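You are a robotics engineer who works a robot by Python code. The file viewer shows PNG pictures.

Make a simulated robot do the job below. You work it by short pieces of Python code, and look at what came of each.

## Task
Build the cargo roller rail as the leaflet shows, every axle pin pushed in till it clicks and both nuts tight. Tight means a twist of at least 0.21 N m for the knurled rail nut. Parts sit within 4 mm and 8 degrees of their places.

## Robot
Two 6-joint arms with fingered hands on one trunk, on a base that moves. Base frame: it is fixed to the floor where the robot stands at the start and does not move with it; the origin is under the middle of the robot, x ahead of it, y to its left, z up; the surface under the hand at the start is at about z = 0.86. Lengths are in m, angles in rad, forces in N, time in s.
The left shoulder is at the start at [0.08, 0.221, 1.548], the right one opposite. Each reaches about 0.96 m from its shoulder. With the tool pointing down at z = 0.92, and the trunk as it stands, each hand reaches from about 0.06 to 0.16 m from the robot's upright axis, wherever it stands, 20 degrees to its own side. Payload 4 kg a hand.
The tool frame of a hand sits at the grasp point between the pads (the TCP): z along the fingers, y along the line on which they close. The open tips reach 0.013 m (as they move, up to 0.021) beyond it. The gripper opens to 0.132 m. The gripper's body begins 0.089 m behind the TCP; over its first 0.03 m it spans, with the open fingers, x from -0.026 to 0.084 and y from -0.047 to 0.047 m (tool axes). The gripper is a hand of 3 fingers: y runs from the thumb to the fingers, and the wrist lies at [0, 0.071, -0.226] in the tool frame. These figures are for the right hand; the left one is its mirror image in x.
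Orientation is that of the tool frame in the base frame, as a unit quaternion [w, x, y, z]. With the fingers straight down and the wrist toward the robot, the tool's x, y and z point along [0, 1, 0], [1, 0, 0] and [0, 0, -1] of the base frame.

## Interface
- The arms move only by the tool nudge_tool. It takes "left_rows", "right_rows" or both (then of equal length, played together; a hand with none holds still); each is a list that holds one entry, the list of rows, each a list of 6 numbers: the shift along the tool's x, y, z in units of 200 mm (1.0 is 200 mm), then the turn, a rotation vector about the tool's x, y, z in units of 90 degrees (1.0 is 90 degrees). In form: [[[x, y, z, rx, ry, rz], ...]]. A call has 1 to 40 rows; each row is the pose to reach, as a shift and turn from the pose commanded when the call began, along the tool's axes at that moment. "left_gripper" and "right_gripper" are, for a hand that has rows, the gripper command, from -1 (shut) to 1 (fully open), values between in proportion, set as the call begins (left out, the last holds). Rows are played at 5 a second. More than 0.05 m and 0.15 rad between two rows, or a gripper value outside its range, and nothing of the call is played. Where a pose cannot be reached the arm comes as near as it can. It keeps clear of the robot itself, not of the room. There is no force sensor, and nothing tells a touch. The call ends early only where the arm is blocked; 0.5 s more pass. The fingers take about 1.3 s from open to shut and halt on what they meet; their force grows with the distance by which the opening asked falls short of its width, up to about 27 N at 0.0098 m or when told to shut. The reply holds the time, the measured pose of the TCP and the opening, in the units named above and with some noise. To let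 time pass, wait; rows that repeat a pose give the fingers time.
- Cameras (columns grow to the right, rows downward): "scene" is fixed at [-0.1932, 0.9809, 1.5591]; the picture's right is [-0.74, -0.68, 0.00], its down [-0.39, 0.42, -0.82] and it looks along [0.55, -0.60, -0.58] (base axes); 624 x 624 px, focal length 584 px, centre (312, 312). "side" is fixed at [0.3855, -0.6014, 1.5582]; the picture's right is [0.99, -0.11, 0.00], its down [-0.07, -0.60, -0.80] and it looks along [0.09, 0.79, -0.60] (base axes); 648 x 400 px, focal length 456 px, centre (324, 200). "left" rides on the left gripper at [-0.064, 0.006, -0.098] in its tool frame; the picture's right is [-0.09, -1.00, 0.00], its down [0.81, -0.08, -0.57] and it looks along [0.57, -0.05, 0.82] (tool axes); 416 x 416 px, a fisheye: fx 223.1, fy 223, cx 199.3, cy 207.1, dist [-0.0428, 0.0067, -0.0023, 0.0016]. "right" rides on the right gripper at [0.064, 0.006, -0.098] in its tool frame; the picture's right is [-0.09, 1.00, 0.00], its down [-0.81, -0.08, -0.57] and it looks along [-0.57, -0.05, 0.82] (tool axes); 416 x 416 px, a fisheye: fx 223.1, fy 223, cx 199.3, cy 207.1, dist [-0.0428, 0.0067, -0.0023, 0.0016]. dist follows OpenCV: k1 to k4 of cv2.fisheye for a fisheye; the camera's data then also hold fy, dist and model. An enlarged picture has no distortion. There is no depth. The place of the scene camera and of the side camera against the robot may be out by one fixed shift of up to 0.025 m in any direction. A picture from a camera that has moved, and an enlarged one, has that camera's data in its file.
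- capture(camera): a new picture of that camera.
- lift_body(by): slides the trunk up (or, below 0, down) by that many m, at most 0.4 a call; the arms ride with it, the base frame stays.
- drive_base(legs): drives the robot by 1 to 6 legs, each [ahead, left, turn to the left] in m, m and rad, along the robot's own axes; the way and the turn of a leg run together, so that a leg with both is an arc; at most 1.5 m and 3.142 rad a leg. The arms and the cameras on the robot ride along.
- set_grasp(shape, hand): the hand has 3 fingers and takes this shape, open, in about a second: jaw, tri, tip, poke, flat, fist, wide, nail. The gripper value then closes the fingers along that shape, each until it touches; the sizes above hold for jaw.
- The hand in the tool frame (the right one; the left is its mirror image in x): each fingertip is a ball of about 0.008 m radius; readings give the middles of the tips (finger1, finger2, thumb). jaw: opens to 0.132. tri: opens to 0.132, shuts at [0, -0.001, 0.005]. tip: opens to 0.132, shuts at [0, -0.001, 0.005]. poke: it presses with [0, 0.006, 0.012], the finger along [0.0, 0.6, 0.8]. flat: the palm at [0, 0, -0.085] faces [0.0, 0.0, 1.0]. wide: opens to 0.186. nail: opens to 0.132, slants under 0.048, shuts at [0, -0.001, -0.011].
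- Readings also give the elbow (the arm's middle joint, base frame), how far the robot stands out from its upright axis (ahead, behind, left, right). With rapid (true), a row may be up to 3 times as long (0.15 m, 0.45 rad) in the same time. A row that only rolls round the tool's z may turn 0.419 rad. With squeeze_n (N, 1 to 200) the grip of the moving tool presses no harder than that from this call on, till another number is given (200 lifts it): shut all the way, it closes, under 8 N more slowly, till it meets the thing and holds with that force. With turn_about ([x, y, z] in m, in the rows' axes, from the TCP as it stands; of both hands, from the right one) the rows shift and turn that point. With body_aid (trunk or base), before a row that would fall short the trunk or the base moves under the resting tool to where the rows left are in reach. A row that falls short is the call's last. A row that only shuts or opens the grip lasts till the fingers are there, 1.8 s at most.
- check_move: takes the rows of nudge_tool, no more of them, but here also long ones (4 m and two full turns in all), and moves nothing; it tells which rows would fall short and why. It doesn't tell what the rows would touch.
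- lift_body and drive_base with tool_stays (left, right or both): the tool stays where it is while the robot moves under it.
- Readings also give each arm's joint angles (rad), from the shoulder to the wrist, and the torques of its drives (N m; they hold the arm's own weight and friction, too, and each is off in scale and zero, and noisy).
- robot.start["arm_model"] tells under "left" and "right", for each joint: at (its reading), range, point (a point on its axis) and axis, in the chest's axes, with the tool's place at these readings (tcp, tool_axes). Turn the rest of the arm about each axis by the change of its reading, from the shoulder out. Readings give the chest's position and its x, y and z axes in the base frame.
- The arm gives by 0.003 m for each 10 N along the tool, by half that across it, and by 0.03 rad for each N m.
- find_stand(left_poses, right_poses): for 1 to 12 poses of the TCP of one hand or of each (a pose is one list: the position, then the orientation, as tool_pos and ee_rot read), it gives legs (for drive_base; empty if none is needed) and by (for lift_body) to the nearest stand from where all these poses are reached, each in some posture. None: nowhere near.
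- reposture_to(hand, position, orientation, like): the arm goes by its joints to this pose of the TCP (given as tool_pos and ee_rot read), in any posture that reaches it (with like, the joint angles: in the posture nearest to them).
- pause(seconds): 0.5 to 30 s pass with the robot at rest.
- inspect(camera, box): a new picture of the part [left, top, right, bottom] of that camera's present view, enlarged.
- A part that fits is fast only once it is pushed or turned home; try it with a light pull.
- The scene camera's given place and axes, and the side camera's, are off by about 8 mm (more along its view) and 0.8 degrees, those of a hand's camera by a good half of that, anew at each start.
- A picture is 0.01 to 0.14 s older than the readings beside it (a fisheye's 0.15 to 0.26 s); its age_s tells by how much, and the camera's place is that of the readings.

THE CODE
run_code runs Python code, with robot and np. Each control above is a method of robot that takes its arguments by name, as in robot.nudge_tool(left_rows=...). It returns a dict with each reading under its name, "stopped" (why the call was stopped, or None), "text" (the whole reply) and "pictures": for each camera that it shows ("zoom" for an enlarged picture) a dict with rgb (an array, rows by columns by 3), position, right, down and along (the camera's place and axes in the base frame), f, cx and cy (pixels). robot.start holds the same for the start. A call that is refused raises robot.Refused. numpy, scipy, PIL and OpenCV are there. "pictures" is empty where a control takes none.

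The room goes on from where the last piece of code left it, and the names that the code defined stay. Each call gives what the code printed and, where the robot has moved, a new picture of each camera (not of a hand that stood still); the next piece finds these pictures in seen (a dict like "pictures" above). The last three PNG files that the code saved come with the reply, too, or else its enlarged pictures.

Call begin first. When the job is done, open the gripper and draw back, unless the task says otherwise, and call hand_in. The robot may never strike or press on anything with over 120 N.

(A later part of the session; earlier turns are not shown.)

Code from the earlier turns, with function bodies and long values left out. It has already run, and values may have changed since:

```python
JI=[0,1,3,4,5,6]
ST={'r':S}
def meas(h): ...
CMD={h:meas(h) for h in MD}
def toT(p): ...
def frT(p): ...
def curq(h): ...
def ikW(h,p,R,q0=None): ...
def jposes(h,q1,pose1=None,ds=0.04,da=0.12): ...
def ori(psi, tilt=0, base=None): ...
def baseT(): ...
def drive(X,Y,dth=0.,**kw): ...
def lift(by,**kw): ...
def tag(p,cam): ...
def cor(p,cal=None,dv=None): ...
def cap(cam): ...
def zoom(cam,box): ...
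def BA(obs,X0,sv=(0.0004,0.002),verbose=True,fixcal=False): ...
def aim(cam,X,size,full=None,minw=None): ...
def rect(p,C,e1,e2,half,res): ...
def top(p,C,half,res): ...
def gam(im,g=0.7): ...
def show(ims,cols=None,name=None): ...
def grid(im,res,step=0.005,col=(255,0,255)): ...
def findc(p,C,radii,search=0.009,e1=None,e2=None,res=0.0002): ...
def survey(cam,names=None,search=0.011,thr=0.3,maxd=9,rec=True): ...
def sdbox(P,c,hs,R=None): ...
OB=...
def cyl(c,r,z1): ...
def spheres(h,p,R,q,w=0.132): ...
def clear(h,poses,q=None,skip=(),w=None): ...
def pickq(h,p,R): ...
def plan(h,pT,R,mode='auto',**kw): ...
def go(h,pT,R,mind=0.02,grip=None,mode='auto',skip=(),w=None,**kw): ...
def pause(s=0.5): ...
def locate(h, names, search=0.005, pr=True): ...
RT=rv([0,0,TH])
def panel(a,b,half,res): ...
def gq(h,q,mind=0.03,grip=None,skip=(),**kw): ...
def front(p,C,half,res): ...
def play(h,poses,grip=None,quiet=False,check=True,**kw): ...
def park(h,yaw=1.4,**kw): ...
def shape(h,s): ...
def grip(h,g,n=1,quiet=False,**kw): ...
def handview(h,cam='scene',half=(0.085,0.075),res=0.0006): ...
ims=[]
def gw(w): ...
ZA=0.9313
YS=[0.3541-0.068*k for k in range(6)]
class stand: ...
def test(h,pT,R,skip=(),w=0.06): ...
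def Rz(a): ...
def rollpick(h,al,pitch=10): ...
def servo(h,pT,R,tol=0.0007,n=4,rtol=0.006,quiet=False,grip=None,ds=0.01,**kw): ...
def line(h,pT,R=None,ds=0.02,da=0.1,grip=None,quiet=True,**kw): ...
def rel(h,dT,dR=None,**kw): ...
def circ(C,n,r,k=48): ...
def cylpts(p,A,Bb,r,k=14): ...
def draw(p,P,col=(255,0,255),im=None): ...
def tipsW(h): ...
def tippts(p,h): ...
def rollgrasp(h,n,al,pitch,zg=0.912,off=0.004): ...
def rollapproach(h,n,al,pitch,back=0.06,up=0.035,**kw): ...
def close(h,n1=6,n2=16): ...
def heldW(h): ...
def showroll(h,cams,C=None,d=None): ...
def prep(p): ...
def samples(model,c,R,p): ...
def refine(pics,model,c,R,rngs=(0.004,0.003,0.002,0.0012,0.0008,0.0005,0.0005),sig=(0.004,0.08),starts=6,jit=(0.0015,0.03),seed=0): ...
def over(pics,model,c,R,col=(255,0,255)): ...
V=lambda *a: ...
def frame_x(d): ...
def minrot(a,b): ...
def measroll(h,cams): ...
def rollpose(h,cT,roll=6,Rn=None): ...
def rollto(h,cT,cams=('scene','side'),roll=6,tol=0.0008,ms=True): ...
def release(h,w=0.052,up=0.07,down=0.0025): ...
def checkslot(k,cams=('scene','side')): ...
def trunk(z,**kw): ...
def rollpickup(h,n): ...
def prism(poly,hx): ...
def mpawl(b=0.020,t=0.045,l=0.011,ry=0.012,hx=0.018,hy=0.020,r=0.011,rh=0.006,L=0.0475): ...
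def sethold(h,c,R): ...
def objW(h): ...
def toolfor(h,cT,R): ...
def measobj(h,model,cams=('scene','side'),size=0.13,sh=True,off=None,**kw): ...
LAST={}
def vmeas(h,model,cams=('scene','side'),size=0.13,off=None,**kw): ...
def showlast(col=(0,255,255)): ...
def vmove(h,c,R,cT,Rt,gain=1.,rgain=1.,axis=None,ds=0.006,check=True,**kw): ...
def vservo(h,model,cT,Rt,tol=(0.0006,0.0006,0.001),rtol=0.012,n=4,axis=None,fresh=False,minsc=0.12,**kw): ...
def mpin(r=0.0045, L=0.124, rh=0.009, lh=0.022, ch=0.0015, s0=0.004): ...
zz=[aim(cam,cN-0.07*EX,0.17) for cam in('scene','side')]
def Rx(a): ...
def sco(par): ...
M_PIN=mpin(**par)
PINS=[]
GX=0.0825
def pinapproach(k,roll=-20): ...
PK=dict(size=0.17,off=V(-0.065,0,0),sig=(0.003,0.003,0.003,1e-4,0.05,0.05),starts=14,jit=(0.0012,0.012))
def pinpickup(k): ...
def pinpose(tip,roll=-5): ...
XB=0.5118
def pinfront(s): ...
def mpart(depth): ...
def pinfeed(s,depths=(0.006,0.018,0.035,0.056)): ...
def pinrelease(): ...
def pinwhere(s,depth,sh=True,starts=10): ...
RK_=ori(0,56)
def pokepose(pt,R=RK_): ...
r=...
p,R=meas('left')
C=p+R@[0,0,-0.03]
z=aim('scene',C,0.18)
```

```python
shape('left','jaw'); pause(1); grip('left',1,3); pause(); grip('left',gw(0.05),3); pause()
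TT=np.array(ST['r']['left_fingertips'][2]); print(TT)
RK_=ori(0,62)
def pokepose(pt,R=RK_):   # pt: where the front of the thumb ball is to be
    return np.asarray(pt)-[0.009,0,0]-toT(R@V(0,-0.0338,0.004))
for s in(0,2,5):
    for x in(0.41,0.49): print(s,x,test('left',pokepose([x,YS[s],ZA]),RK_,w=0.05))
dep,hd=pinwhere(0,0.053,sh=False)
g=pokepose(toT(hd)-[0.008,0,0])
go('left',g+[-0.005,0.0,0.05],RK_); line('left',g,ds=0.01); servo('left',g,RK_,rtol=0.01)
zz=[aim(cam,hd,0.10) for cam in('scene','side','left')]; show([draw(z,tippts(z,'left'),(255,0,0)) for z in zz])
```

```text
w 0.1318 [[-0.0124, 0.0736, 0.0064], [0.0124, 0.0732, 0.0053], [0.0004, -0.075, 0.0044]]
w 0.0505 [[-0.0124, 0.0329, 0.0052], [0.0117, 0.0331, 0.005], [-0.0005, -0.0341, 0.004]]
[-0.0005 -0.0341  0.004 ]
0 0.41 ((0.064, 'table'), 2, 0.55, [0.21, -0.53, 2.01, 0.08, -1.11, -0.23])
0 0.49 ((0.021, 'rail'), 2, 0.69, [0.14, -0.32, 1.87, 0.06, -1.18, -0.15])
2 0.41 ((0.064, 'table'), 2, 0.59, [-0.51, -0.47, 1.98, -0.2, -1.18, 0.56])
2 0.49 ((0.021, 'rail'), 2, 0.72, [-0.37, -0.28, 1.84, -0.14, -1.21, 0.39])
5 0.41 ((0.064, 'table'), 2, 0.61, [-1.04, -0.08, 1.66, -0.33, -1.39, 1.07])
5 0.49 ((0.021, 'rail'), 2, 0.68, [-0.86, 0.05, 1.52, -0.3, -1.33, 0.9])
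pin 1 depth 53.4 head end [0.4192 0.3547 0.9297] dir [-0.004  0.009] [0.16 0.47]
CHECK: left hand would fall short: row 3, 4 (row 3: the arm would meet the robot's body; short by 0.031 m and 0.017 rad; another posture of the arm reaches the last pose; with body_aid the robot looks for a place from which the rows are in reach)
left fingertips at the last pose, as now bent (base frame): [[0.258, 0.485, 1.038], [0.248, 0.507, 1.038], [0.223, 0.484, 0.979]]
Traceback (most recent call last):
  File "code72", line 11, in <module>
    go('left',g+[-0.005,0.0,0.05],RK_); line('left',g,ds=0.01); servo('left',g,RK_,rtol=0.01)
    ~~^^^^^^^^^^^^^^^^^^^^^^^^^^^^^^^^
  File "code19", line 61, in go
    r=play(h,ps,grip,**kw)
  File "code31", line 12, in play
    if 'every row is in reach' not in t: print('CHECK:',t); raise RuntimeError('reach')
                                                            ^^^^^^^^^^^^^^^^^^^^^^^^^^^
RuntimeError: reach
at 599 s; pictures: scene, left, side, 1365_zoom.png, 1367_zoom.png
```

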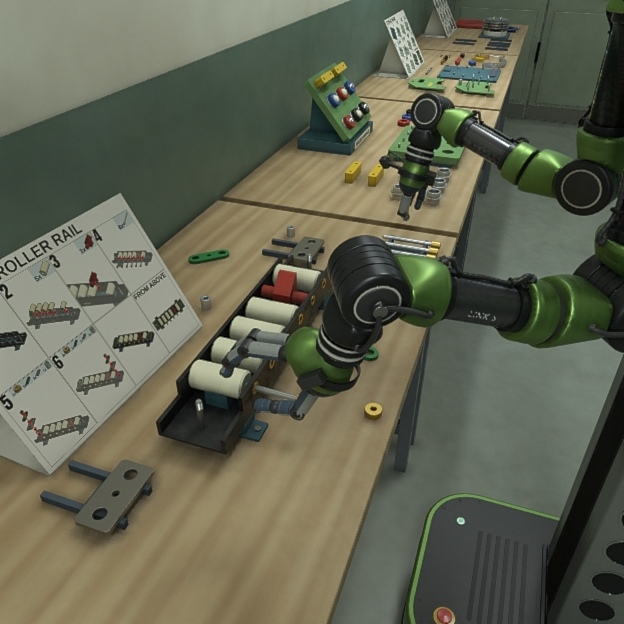

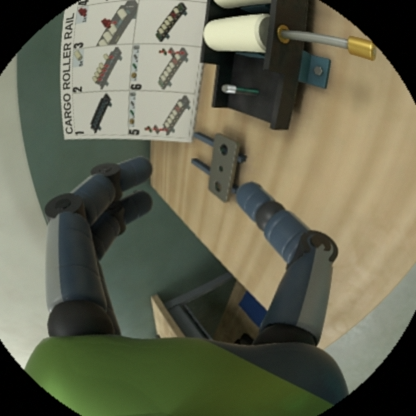

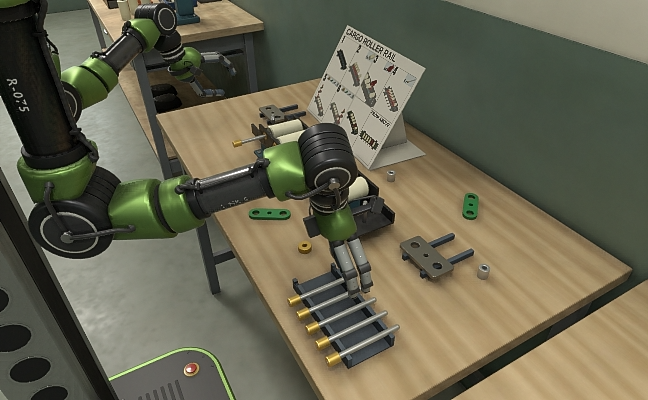

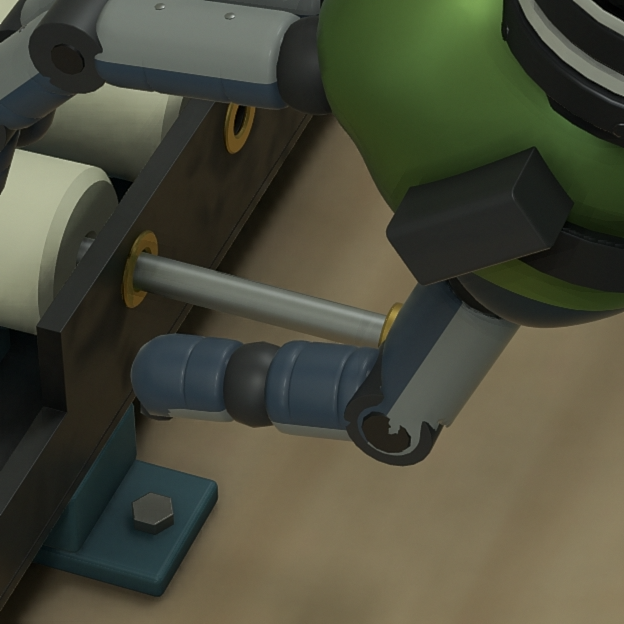

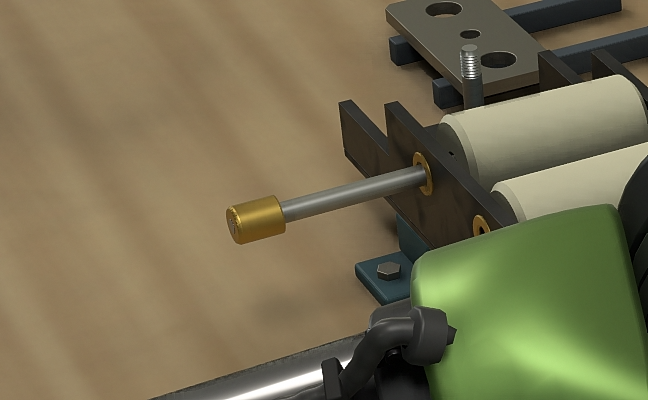

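```python
q=curq('left'); gq('left',[0.8,-0.1,2.0,q[3],q[4],q[5]],quiet=True); park('left',quiet=True)
def pinob(s,x0): OB['pin%d'%s]=lambda P:sdbox(P,[(x0+XB)/2,YS[s],ZA],[(XB-x0)/2,0.009,0.009])
pinob(0,0.418)
def pinapproach(k,roll=-20,sh=False):
    c,R=PINS[k]; Rg=Rx(roll)@ori(-90); g=toT(c-GX*R[:,0]-0.0043*Rg[:,2]); zt=RT.T@Rg[:,2]
    go('right',g-0.06*zt,Rg,grip=gw(0.019),w=0.03,quiet=True)
    line('right',g-0.022*zt,ds=0.012); servo('right',g-0.022*zt,Rg,tol=0.001,n=2,rtol=0.01,quiet=True)
    rel('right',0.022*zt,ds=0.005); servo('right',g,Rg,tol=0.0007,n=3,rtol=0.01)
    z=aim('right',frT(g),0.09); c2,R2,sc=refine([z],M_PIN,c,R,sig=(0.002,0.002,0.0005,1e-4,0.003,0.02),starts=6,jit=(0.001,0.005))
    sft=RT.T@(c2-GX*R2[:,0]-c+GX*R[:,0]); print('pin seen from hand, shift',(sft*1000).round(1),sc)
    assert np.abs(sft).max()<0.0025 and sc[0]>0.25
def pinpickup(k):
    grip('right',-1,squeeze_n=6,quiet=True); pause(); grip('right',-1,3,squeeze_n=14,quiet=True); pause(); assert 0.003<ST['r']['right_grip_width']<0.0115
    sethold('right',*PINS[k]); rel('right',[0,0,0.015],ds=0.004); rel('right',[0,0,0.045],ds=0.015); pause()
    c,R=vmeas('right',M_PIN,**{**PK,'starts':24,'jit':(0.002,0.03)}); print('held',toT(c),RT.T@R[:,0],LAST['shift']*1000,LAST['sc'],ST['r']['right_grip_width'])
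    assert LAST['sc'].max()>0.25 and ST['r']['right_grip_width']>0.003
def dopin(k,s,roll=-20):
    pinapproach(k,roll); pinpickup(k); pinfront(s); pinfeed(s); pinrelease(); pinob(s,0.418)
dopin(1,1)
```

```text
servo 3 at [ 0.3894 -0.18    0.8902] err [1.6 0.2 1.8] rot [ 1. -3.  3.] cmd-tgt [ 1.5 -0.8  0.7]
pin seen from hand, shift [-0.1  1.3  0. ] [0.38]
held [ 0.4687 -0.1811  0.9438] [ 0.9999  0.0136 -0.0022] [-0.2759  1.94    2.0594] [0.44 0.32] 0.0058
front [0.4852 0.2862 0.9297] [0.9999 0.0041 0.0138] [-0.3658 -0.3824  0.0695] [0.45 0.45]
  1 err [-0.6  2.2  1.7] rot [  0. -21.  16.] shift [-1.2  2.1  1.8] [0.45 0.35]
  2 err [-0.3  0.9  0.6] rot [-0. -9.  5.] shift [0.9 0.1 0.6] [0.43 0.37]
  3 err [ 0.2 -0.1 -0.4] rot [-0. -0. -2.] shift [ 0.1 -0.8 -1.2] [0.41 0.36]
  depth 0.006 err [ 0.2 -0.2  1. ] dir [-0.001  0.   ] shift [0. 1. 1.] [0.42 0.37]
  depth 0.018 err [ 0.8  0.7 -0.1] dir [0.001 0.006] shift [-0.3 -0.7  0.9] [0.41 0.37]
  depth 0.035 err [-1.5 -0.4 -0.2] dir [0.004 0.003] shift [ 0.4  0.8 -0.5] [0.41 0.35]
  depth 0.056 err [-2.   0.9  0.1] dir [ 0.005 -0.005] shift [-1.  -0.9  0.6] [0.42 0.37]
at 640 s; pictures: scene, right, left, side, v0060.png
```

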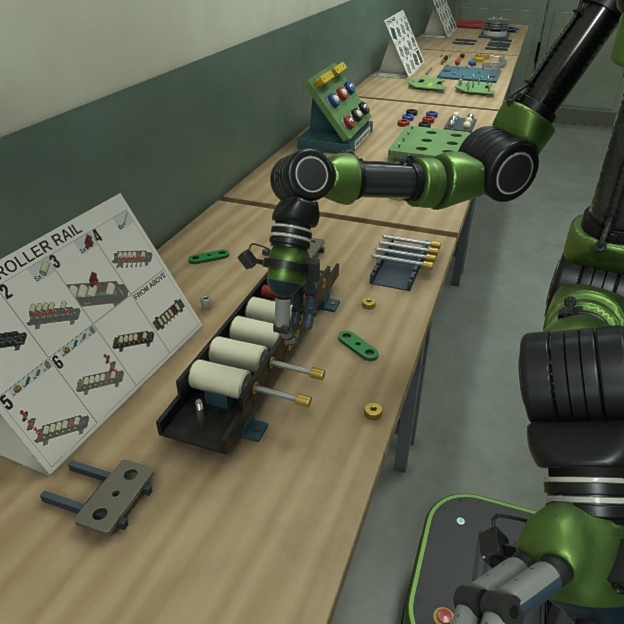

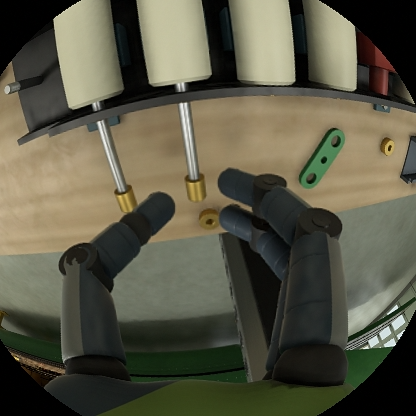

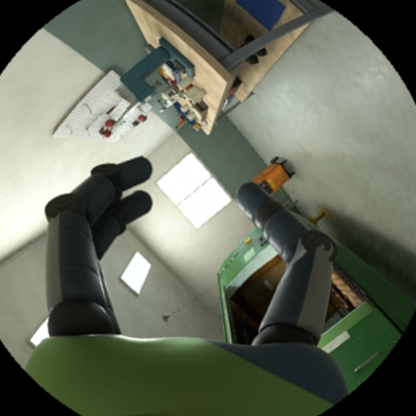

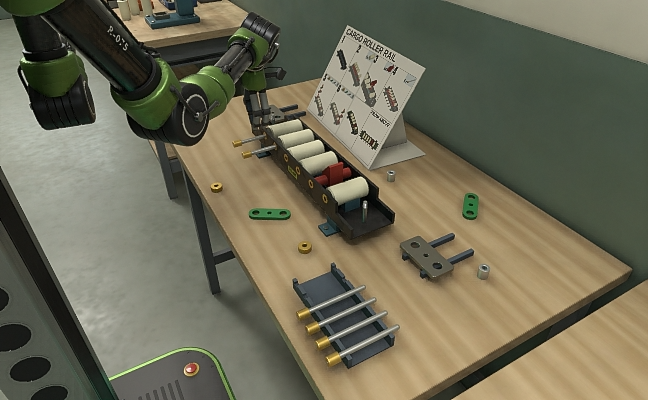

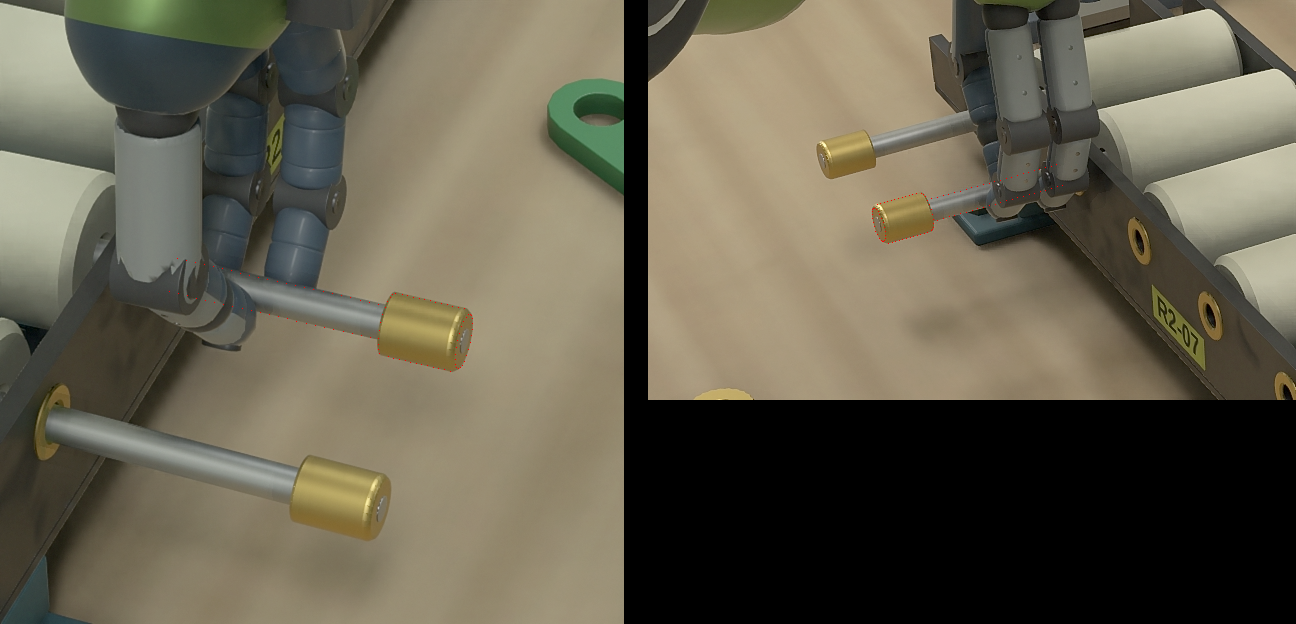

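```python
import inspect as _i
def pinapproach(k,roll=-20,sh=False):
    c,R=PINS[k]; Rg=Rx(roll)@ori(-90); g=toT(c-GX*R[:,0]-0.0043*Rg[:,2]); zt=RT.T@Rg[:,2]
    go('right',[0.42,-0.05,1.01],Rx(-15)@ori(-90),quiet=True)
    go('right',g-0.06*zt,Rg,grip=gw(0.019),w=0.03,quiet=True)
    line('right',g-0.022*zt,ds=0.012); servo('right',g-0.022*zt,Rg,tol=0.001,n=2,rtol=0.01,quiet=True)
    rel('right',0.022*zt,ds=0.005); servo('right',g,Rg,tol=0.0008,n=7,rtol=0.012)
    z=aim('right',frT(g),0.09); c2,R2,sc=refine([z],M_PIN,c,R,sig=(0.002,0.002,0.0005,1e-4,0.003,0.02),starts=6,jit=(0.001,0.005))
    sft=RT.T@(c2-GX*R2[:,0]-c+GX*R[:,0]); print('pin seen from hand, shift',(sft*1000).round(1),sc)
    assert np.abs(sft).max()<0.0025 and sc[0]>0.25
dopin(2,2); dopin(3,3)
```

```text
servo 0 at [ 0.3881 -0.2166  0.8883] err [ 0.2 -0.3 -0. ] rot [0. 1. 1.] cmd-tgt [ 0. -0.  0.]
pin seen from hand, shift [-0.1  0.5  0. ] [0.39]
held [ 0.4697 -0.216   0.9427] [0.9999 0.0038 0.0151] [ 0.0331 -0.3448 -0.3661] [0.31 0.36] 0.0071
front [0.4843 0.2192 0.9309] [0.9999 0.01   0.012 ] [-0.9604  0.6751  1.2261] [0.41 0.47]
  1 err [1.2 0.4 1.9] rot [ -0. -14.   5.] shift [ 0.  -0.3  0.9] [0.39 0.38]
  2 err [-0.5 -0.7 -1.7] rot [-0.  1. -4.] shift [ 0.1 -0.2  0.6] [0.39 0.4 ]
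  3 err [-0.5 -0.1  0.3] rot [ 0.  0. -4.] shift [ 0.3 -0.1  0.6] [0.37 0.4 ]
  depth 0.006 err [0.5 0.9 0.5] dir [ 0.001 -0.003] shift [-0.  -0.4 -0.3] [0.35 0.38]
  depth 0.018 err [-0.   0.2  0.2] dir [0.005 0.004] shift [0.3 1.3 0.8] [0.36 0.35]
  depth 0.035 err [0.1 1.8 1.5] dir [0.013 0.008] shift [-1.2  0.1 -0.7] [0.38 0.28]
  depth 0.056 err [-2.7 -0.1  0.1] dir [-0.004  0.008] shift [ 0.2  0.6 -1.1] [0.4  0.34]
servo 1 at [ 0.3874 -0.2531  0.8877] err [-0.4 -0.8 -0.7] rot [-2.  1.  1.] cmd-tgt [-0.7 -2.3  1.8]
pin seen from hand, shift [-0.2 -0.1  0. ] [0.38]
held [ 0.4711 -0.2527  0.9489] [0.9999 0.0018 0.0151] [1.172  2.6564 1.5188] [0.67 0.36] 0.0079
front [0.4852 0.1519 0.932 ] [0.9998 0.0037 0.0175] [-1.0662 -1.2152  2.3562] [0.46 0.41]
  1 err [-0.3  1.3 -0.8] rot [-0.  3.  6.] shift [-1.8  0.2 -0. ] [0.42 0.36]
  2 err [ 0.4 -0.1 -0.7] rot [ 0. -1. -1.] shift [ 0.2 -0.1 -1. ] [0.43 0.35]
  3 err [-0.5 -0.6 -0.4] rot [ -0.   8. -10.] shift [ 0.6 -0.5 -1. ] [0.42 0.37]
  4 err [ 0.3 -0.5 -0.1] rot [ 0.  4. -3.] shift [-0.7  1.3  0.5] [0.43 0.36]
  depth 0.006 err [-1.   0.2  0.1] dir [0.005 0.004] shift [0.8 0.4 0.7] [0.43 0.33]
  depth 0.018 err [ 0.5 -0.2  0.4] dir [ 0.002 -0.005] shift [ 0.1 -0.8 -0.9] [0.43 0.3 ]
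  depth 0.035 err [-0.8 -0.4  0.2] dir [ 0.002 -0.01 ] shift [-0.6  1.1  0.1] [0.39 0.3 ]
  depth 0.056 err [-2.1  0.6 -0.3] dir [-0.001 -0.004] shift [ 0.  -0.7  0.4] [0.37 0.28]
at 715 s; pictures: scene, right, side, v0061.png, v0062.png
```

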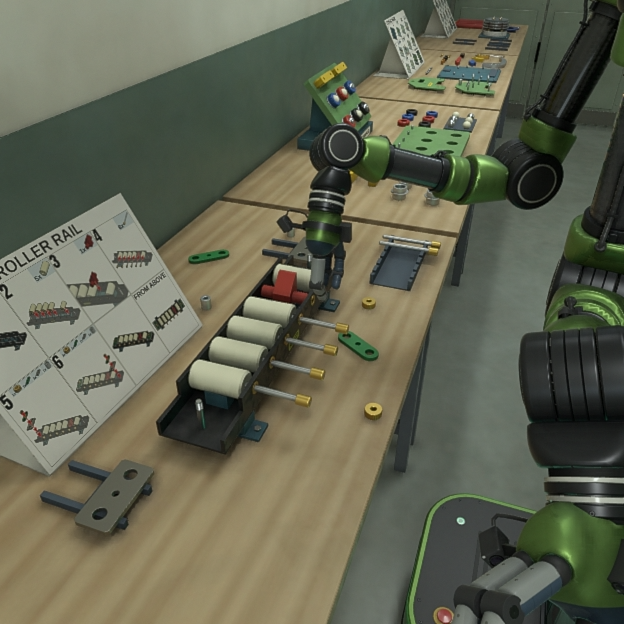

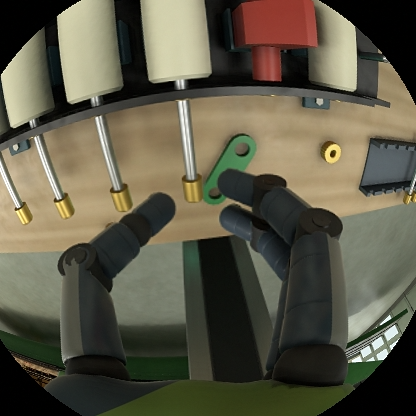

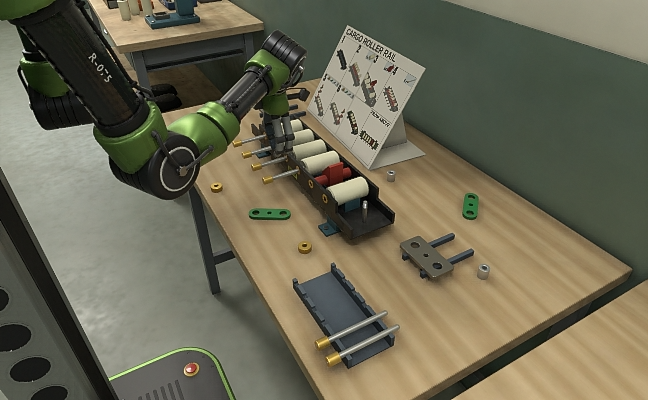

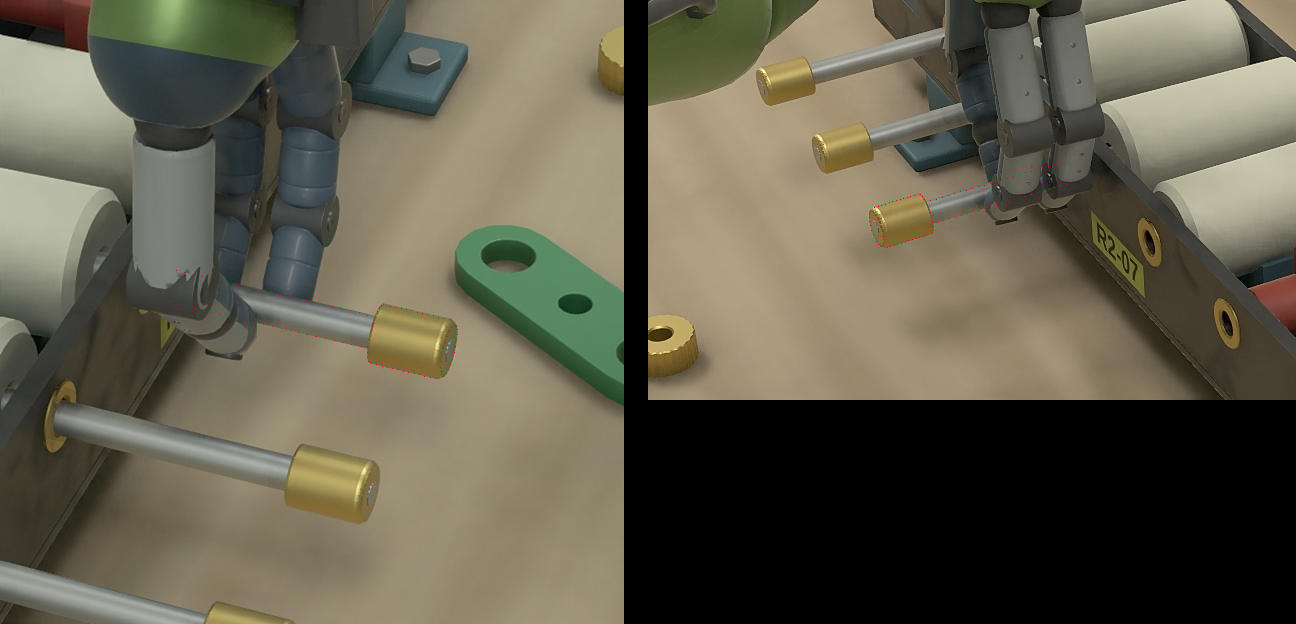

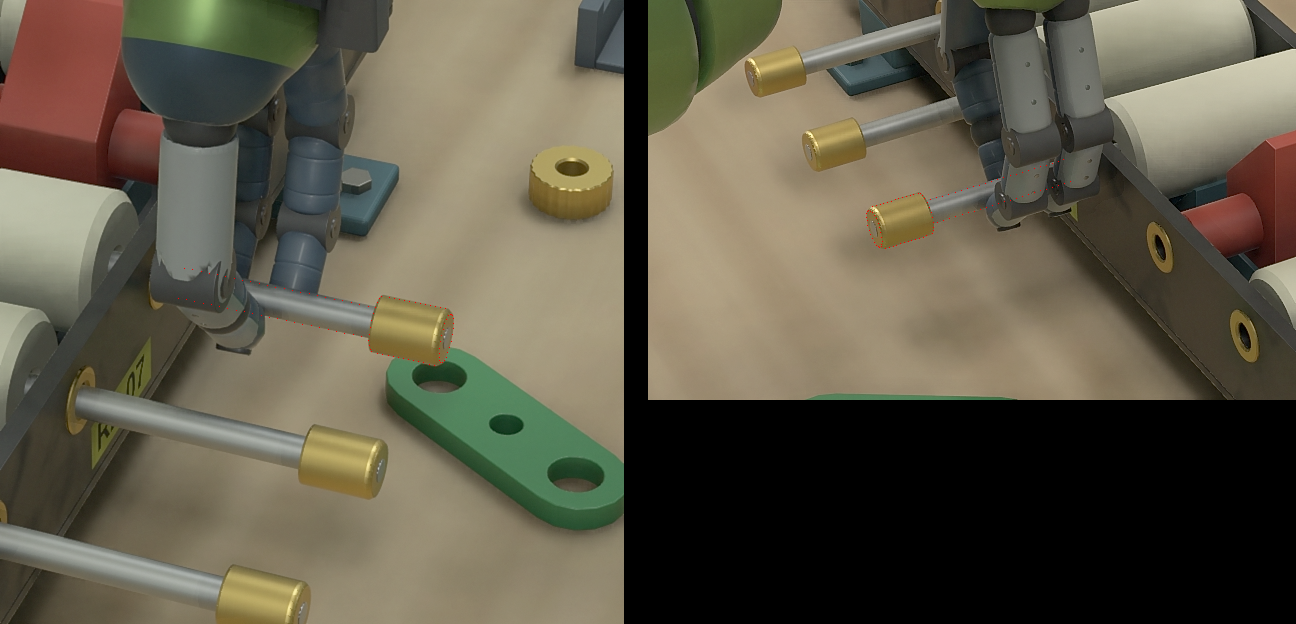

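```python
dopin(4,4,-22); dopin(5,5,-25)
```

```text
servo 2 at [ 0.3876 -0.2883  0.8876] err [-0.4 -0.3 -0.4] rot [ 5. -3.  5.] cmd-tgt [-1.1 -2.6  1.3]
pin seen from hand, shift [-0.  -0.3  0. ] [0.34]
held [ 0.47   -0.291   0.9442] [ 1.     -0.0032 -0.0008] [-1.7938 -0.6538 -0.2316] [0.38 0.35] 0.0066
front [0.4883 0.0821 0.9283] [ 0.9999 -0.      0.0103] [ 0.8739 -1.2217  1.0112] [0.47 0.39]
  1 err [-0.6  1.1  0.8] rot [ 0. -3.  4.] shift [0.4 1.8 0.6] [0.44 0.36]
  2 err [ 0.2  0.7 -0.2] rot [-0. -3.  5.] shift [-1.1 -0.3 -1.3] [0.46 0.34]
  3 err [-0.2  0.2  0.7] rot [ 0. -3.  5.] shift [ 0.  -0.1 -1.8] [0.44 0.35]
  4 err [-0.2 -0.1  0.3] rot [-0.  1. -2.] shift [0.5 0.3 1.8] [0.44 0.35]
  depth 0.006 err [0.6 0.4 0.7] dir [0.011 0.005] shift [-0.9  1.2  0.3] [0.42 0.34]
  depth 0.018 err [-1.4  0.8 -0.1] dir [ 0.005 -0.006] shift [ 0.7 -1.2  0. ] [0.42 0.3 ]
  depth 0.035 err [ 0.9 -1.  -0.1] dir [-0.006  0.001] shift [-0.9  0.2 -0. ] [0.41 0.26]
  depth 0.056 err [-3.   0.  -0.7] dir [-0.004  0.002] shift [ 0.1 -0.4  0.6] [0.39 0.26]
Traceback (most recent call last):
  File "code75", line 2, in <module>
    dopin(4,4,-22); dopin(5,5,-25)
    ~~~~~^^^^^^^^^
  File "code73", line 19, in dopin
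    pinapproach(k,roll); pinpickup(k); pinfront(s); pinfeed(s); pinrelease(); pinob(s,0.418)
                                                    ~~~~~~~^^^
  File "code67", line 16, in pinfeed
    if e[0]<-0.003 or LAST['sc'].min()<0.1: showlast((255,0,0)); raise RuntimeError('pin lags')
                                                                 ^^^^^^^^^^^^^^^^^^^^^^^^^^^^^^
RuntimeError: pin lags
at 751 s; pictures: scene, right, side, v0063.png
```

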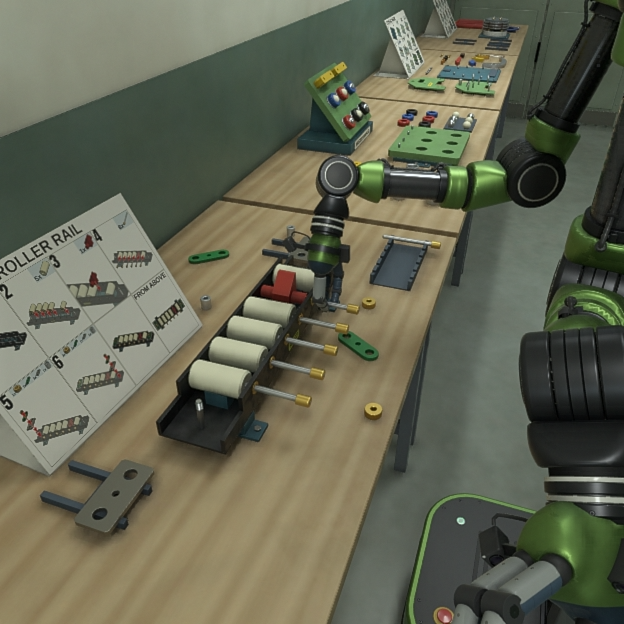

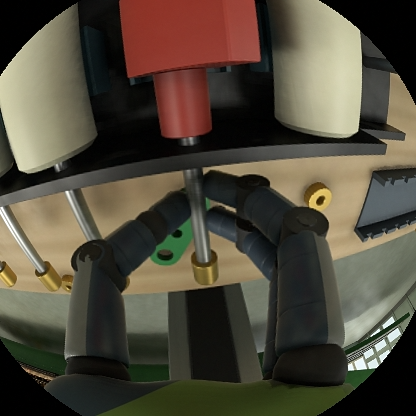

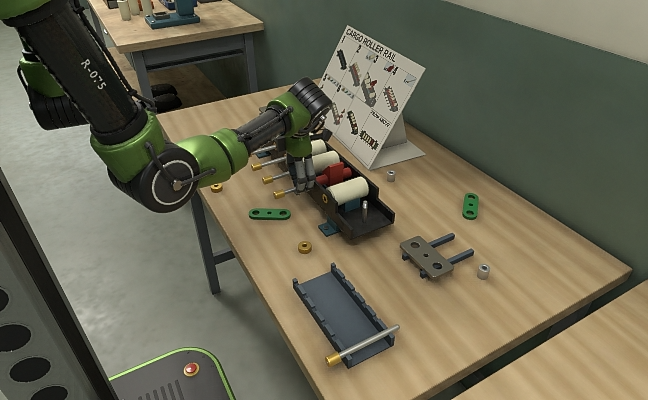

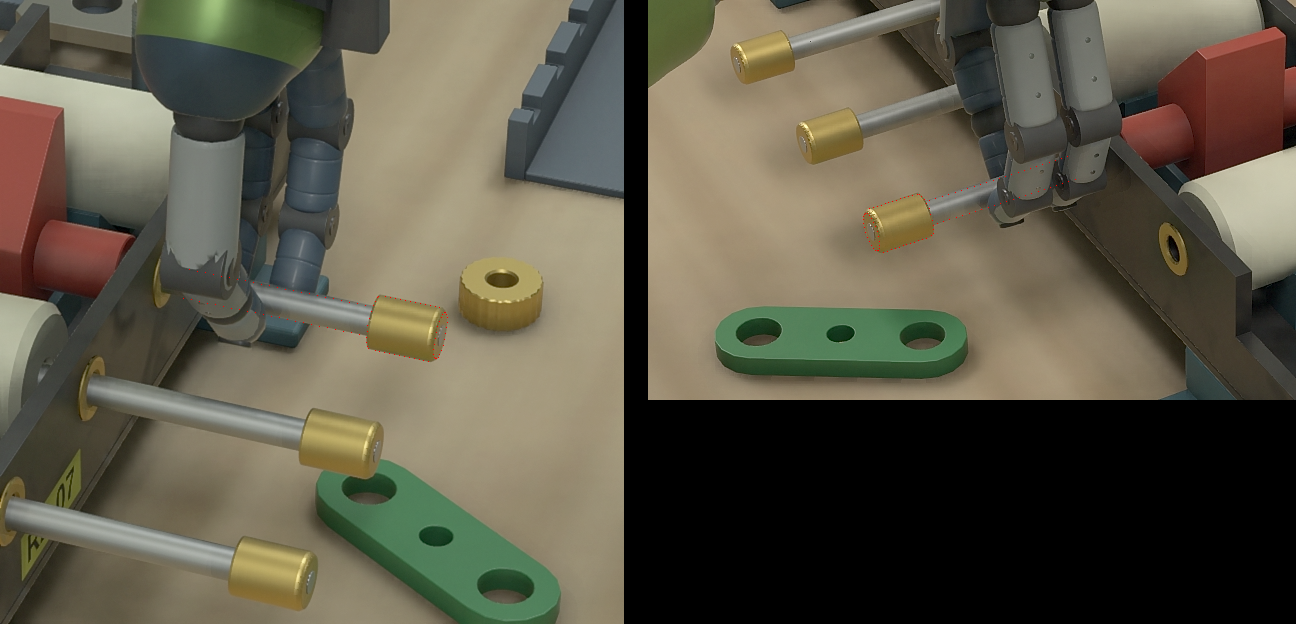

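```python
pinrelease(); pinob(4,0.418)
pinapproach(5,-25); pinpickup(5); pinfront(5); pinfeed(5,(0.006,0.018,0.035,0.046,0.054)); pinrelease(); pinob(5,0.418)
```

```text
servo 1 at [ 0.3884 -0.3242  0.8877] err [ 0.5 -0.2 -0.6] rot [-3.  3. -7.] cmd-tgt [ 0.1 -0.8  0.8]
pin seen from hand, shift [-0.1  1.   0. ] [0.43]
held [ 0.4725 -0.3265  0.948 ] [ 0.9997 -0.0071  0.0233] [ 0.0034 -1.2375  1.6805] [0.45 0.37] 0.0069
front [0.4878 0.0169 0.9306] [0.9998 0.0063 0.0171] [-0.5488 -0.4154  1.5247] [0.48 0.37]
  1 err [-1.8  0.5 -0.2] rot [-0.  9. -8.] shift [-0.1  0.7  0.7] [0.41 0.34]
  2 err [-0.5 -0.  -0.3] rot [-0.  2.  0.] shift [-0.1  0.9  0.3] [0.42 0.33]
  depth 0.006 err [-0.5  0.3  0.3] dir [-0.    -0.002] shift [ 0.4 -0.3  0.7] [0.44 0.31]
  depth 0.018 err [0.3 0.2 0.2] dir [ 0.006 -0.013] shift [-0.7  0.3 -2.8] [0.43 0.29]
  depth 0.035 err [-0.4  0.  -0.8] dir [ 0.001 -0.005] shift [ 0.3 -0.7  1. ] [0.4  0.27]
  depth 0.046 err [ 0.9 -0.4 -0. ] dir [-0.004  0.004] shift [-0.3  0.5 -0.2] [0.42 0.28]
  depth 0.054 err [-2.  -0.6 -0.2] dir [-0.     0.002] shift [-0.5  0.6 -0.1] [0.45 0.27]
at 794 s; pictures: scene, right, side, v0064.png
```

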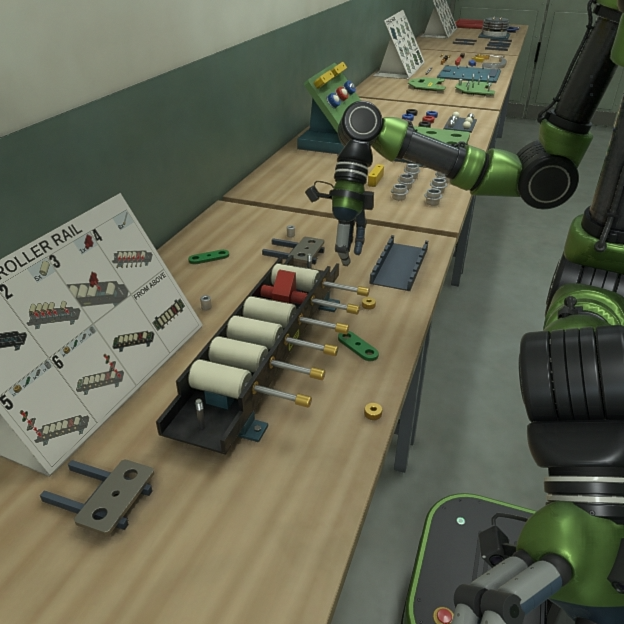

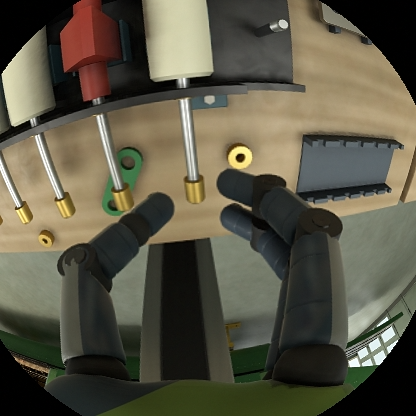

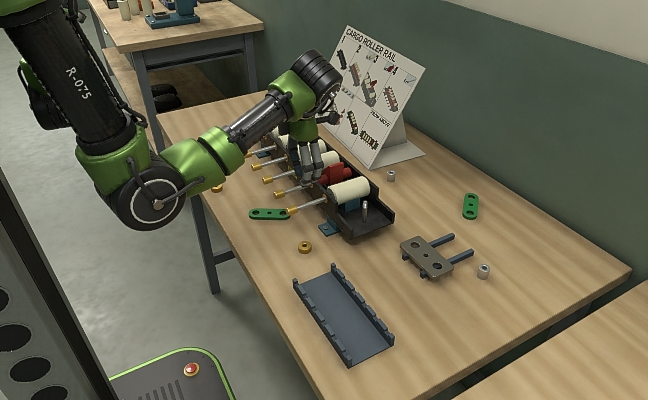

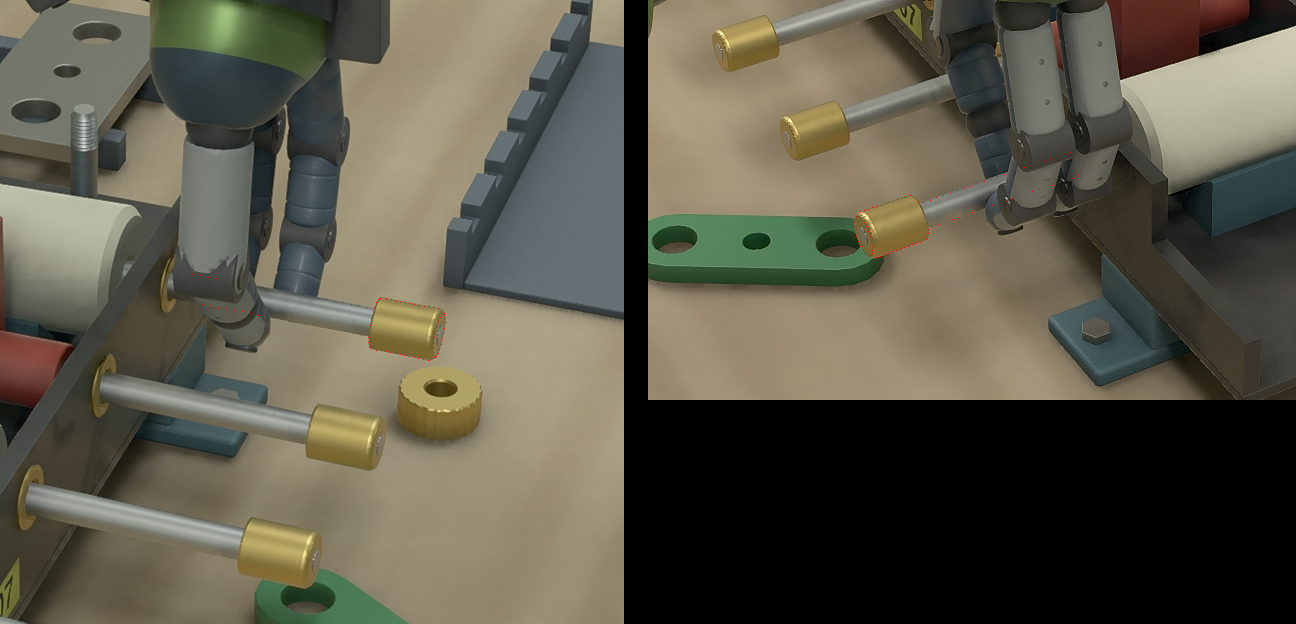

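```python
go('right',[0.42,-0.15,1.06],Rx(-15)@ori(-100,5),quiet=True); park('right',quiet=True); drive(-0.13,0.03); trunk(1.50)
for s in(0,5):
    for x in(0.40,0.49): print(s,x,test('left',pokepose([x,YS[s],ZA]),RK_,w=0.05))
pause(); HD={}
for s in range(6): HD[s]=pinwhere(s,0.053,sh=False)
q=curq('left'); gq('left',[0.8,-0.05,1.95,q[3],q[4],q[5]],quiet=True)
def pushstart(s):
    hd=HD[s][1]; g=pokepose(toT(hd)-[0.006,0,0])
    go('left',g+[-0.012,0.0,0.0],RK_,quiet=True,mind=0.005,w=0.05); line('left',g,ds=0.005); servo('left',g,RK_,rtol=0.012,tol=0.0008,n=5)
go('left',pokepose([0.385,YS[0],ZA+0.04]),RK_); pushstart(0)
zz=[aim(cam,HD[0][1],0.10) for cam in('scene','side')]; show([draw(z,tippts(z,'left'),(255,0,0)) for z in zz])
```

```text
base [-0.1284  0.0306 -0.0023] None
chest [-0.1302, -0.0231, 1.5011] None
0 0.4 ((0.017, 'pin0'), 2, 0.67, [0.34, -0.2, 1.89, 0.13, -1.33, -0.35])
0 0.49 ((-0.017, 'pin0'), 2, 0.69, [0.27, 0.03, 1.65, 0.1, -1.32, -0.27])
5 0.4 ((0.017, 'pin5'), 2, 0.61, [-0.68, -0.02, 1.71, -0.24, -1.4, 0.69])
5 0.49 ((-0.017, 'pin5'), 2, 0.68, [-0.55, 0.18, 1.48, -0.2, -1.33, 0.57])
pin 1 depth 53.5 head end [0.4193 0.3546 0.9297] dir [-0.003  0.009] [0.42 0.46]
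pin 2 depth 54.1 head end [0.4199 0.2866 0.9298] dir [-0.003  0.008] [0.43 0.5 ]
pin 3 depth 53.4 head end [0.4192 0.2186 0.9299] dir [-0.003  0.008] [0.43 0.49]
pin 4 depth 53.9 head end [0.4197 0.1503 0.93  ] dir [-0.001  0.008] [0.41 0.45]
pin 5 depth 53.0 head end [0.4188 0.0826 0.9299] dir [-0.003  0.008] [0.46 0.46]
pin 6 depth 51.9 head end [0.4177 0.014  0.9301] dir [0.    0.007] [0.46 0.44]
left at [0.3881 0.3521 1.0025] err mm [-0.2 -2.  -0.5] rot [ 0.002  0.002 -0.002] w 0.0505
servo 2 at [0.4173 0.3539 0.962 ] err [ 0.7 -0.8  0.6] rot [ 1.  1. -3.] cmd-tgt [ 1.4 -0.9  0.2]
at 811 s; pictures: scene, right, left, side, v0065.png
```

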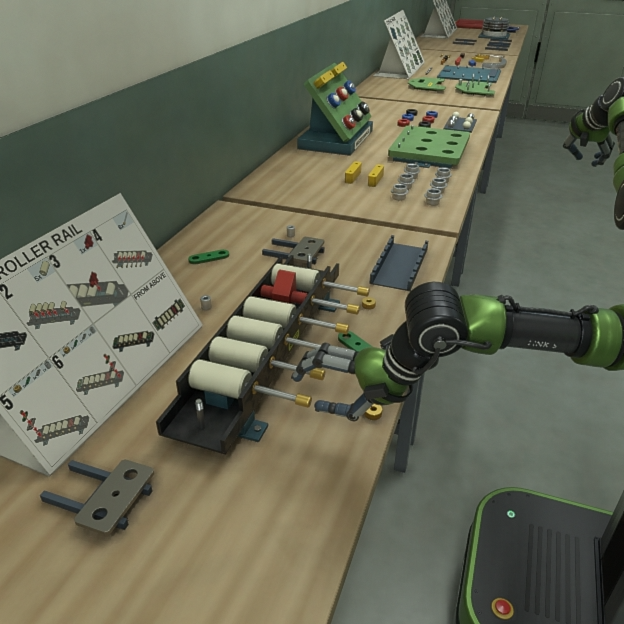

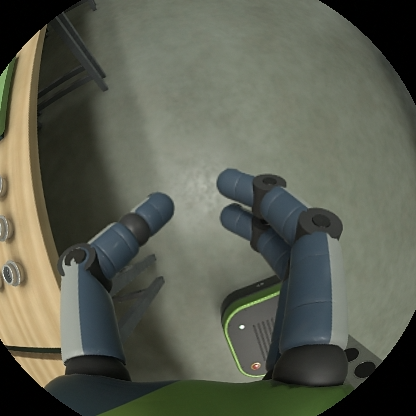

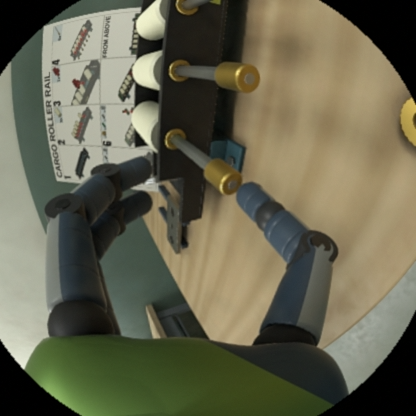

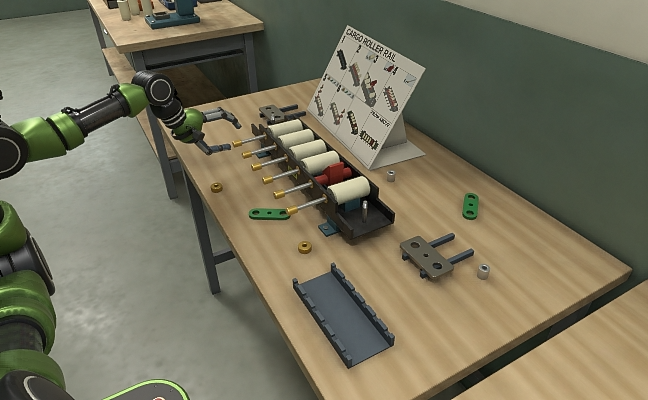

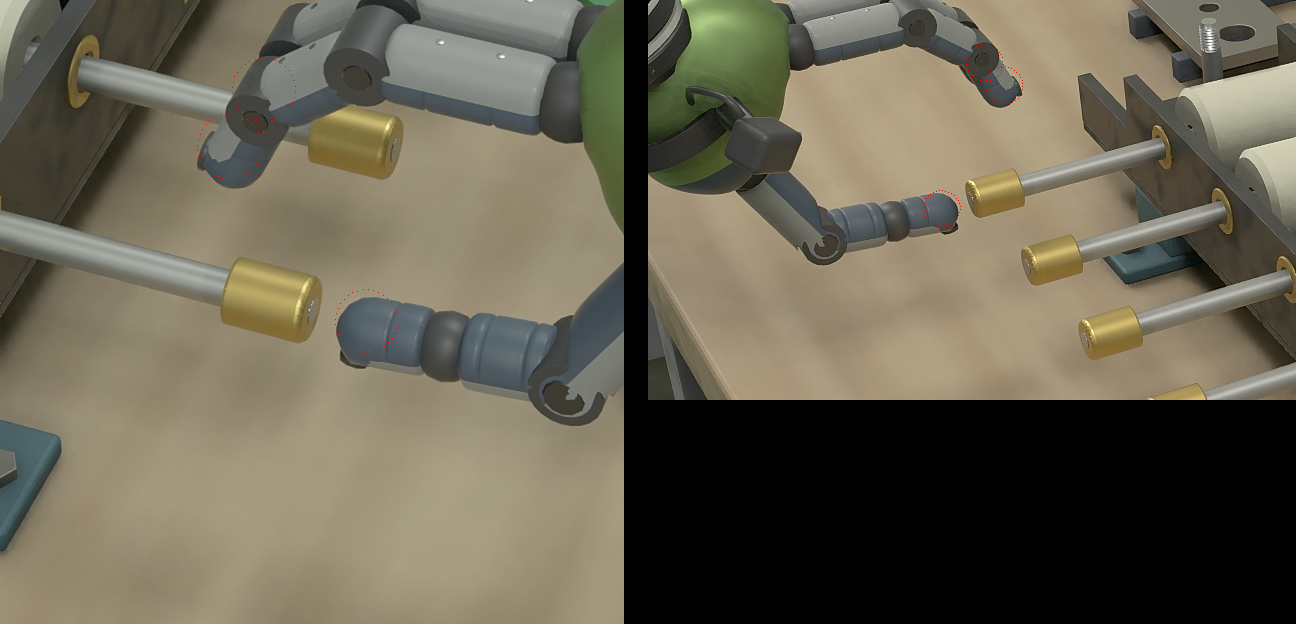

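```python
_samples=samples
def samples(model,c,R,p):
    m2=[]
    for m in model:
        if m[0]=='ball':
            C=c+R@m[1]; n=p['position']-C; n/=np.linalg.norm(n); m2.append(('circ',m[1],R.T@n,m[2],0,40))
        else: m2.append(m)
    return _samples(m2,c,R,p)
M_TH=[('ball',V(0,0,0),0.0085),('cyl',V(-0.002,0,0),V(-0.012,0,0),0.0085,6)]
def thumb(h,d=None,cams=('scene','side')):
    t=tipsW(h)[2]; zz=[aim(cam,t,0.05) for cam in cams]; Rr=meas(h)[1]; d=Rr@V(0,0.5,0.866)
    c,R,sc=refine(zz,M_TH,t,frame_x(d),sig=(0.003,0.003,0.003,1e-4,1e-4,1e-4),starts=10); LAST.update(zz=zz,model=M_TH,c=c,R=R,sc=sc); return c,RT.T@(c-t),sc
def pushalign(s):
    for i in range(4):
        c,sh_,sc=thumb('left'); e=np.array([YS[s],ZA-0.0004])-toT(c)[1:]; print(' thumb',toT(c),(sh_*1000).round(1),sc)
        if np.abs(e).max()<0.0009: break
        rel('left',[0,*(0.9*e)],ds=0.003); pause()
    return toT(c)[0]+0.0085
def pushto(s,front,dep,targets):
    for d in targets:
        x=XB+d-0.146; r=rel('left',[x-front,0,0],ds=0.003,check=False); front=x; pause()
        guess=min(d,0.124); dep,hd=pinwhere(s,guess,sh=False,starts=12)
        print('   asked %.1f'%(d*1000),'lag hand',(RT.T@(meas('left')[0]-CMD['left'][0])*1000).round(1),'thumb',ST['r']['left_fingertips'][2],'tq',np.array(ST['r']['left_joint torques'])[JI])
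        if d-dep>0.006: break
    return front,dep
front=pushalign(0)
front,dep=pushto(0,front,0.053,(0.06,0.08,0.10,0.108,0.114,0.120)); showlast((255,0,0))
```

```text
thumb [0.4034 0.3544 0.9281] [-1.4  1.  -1.9] [0.34 0.32]
 thumb [0.4034 0.3538 0.9305] [-0.5  1.1 -1.9] [0.34 0.32]
pin 1 depth 54.1 head end [0.4199 0.3546 0.9294] dir [-0.003  0.01 ] [0.42 0.44]
   asked 60.0 lag hand [-5.2  0.7 -0.3] thumb [0.0007, -0.0347, 0.0052] tq [-0.37 11.46  9.43  0.24  1.48 -0.11]
pin 1 depth 74.0 head end [0.4398 0.3545 0.9299] dir [-0.003  0.008] [0.42 0.44]
   asked 80.0 lag hand [-6.4  1.1 -1.3] thumb [0.0007, -0.0339, 0.0043] tq [-0.47 15.13 10.66  0.56  2.46 -0.11]
at 817 s; pictures: scene, left, side, v0066.png
```

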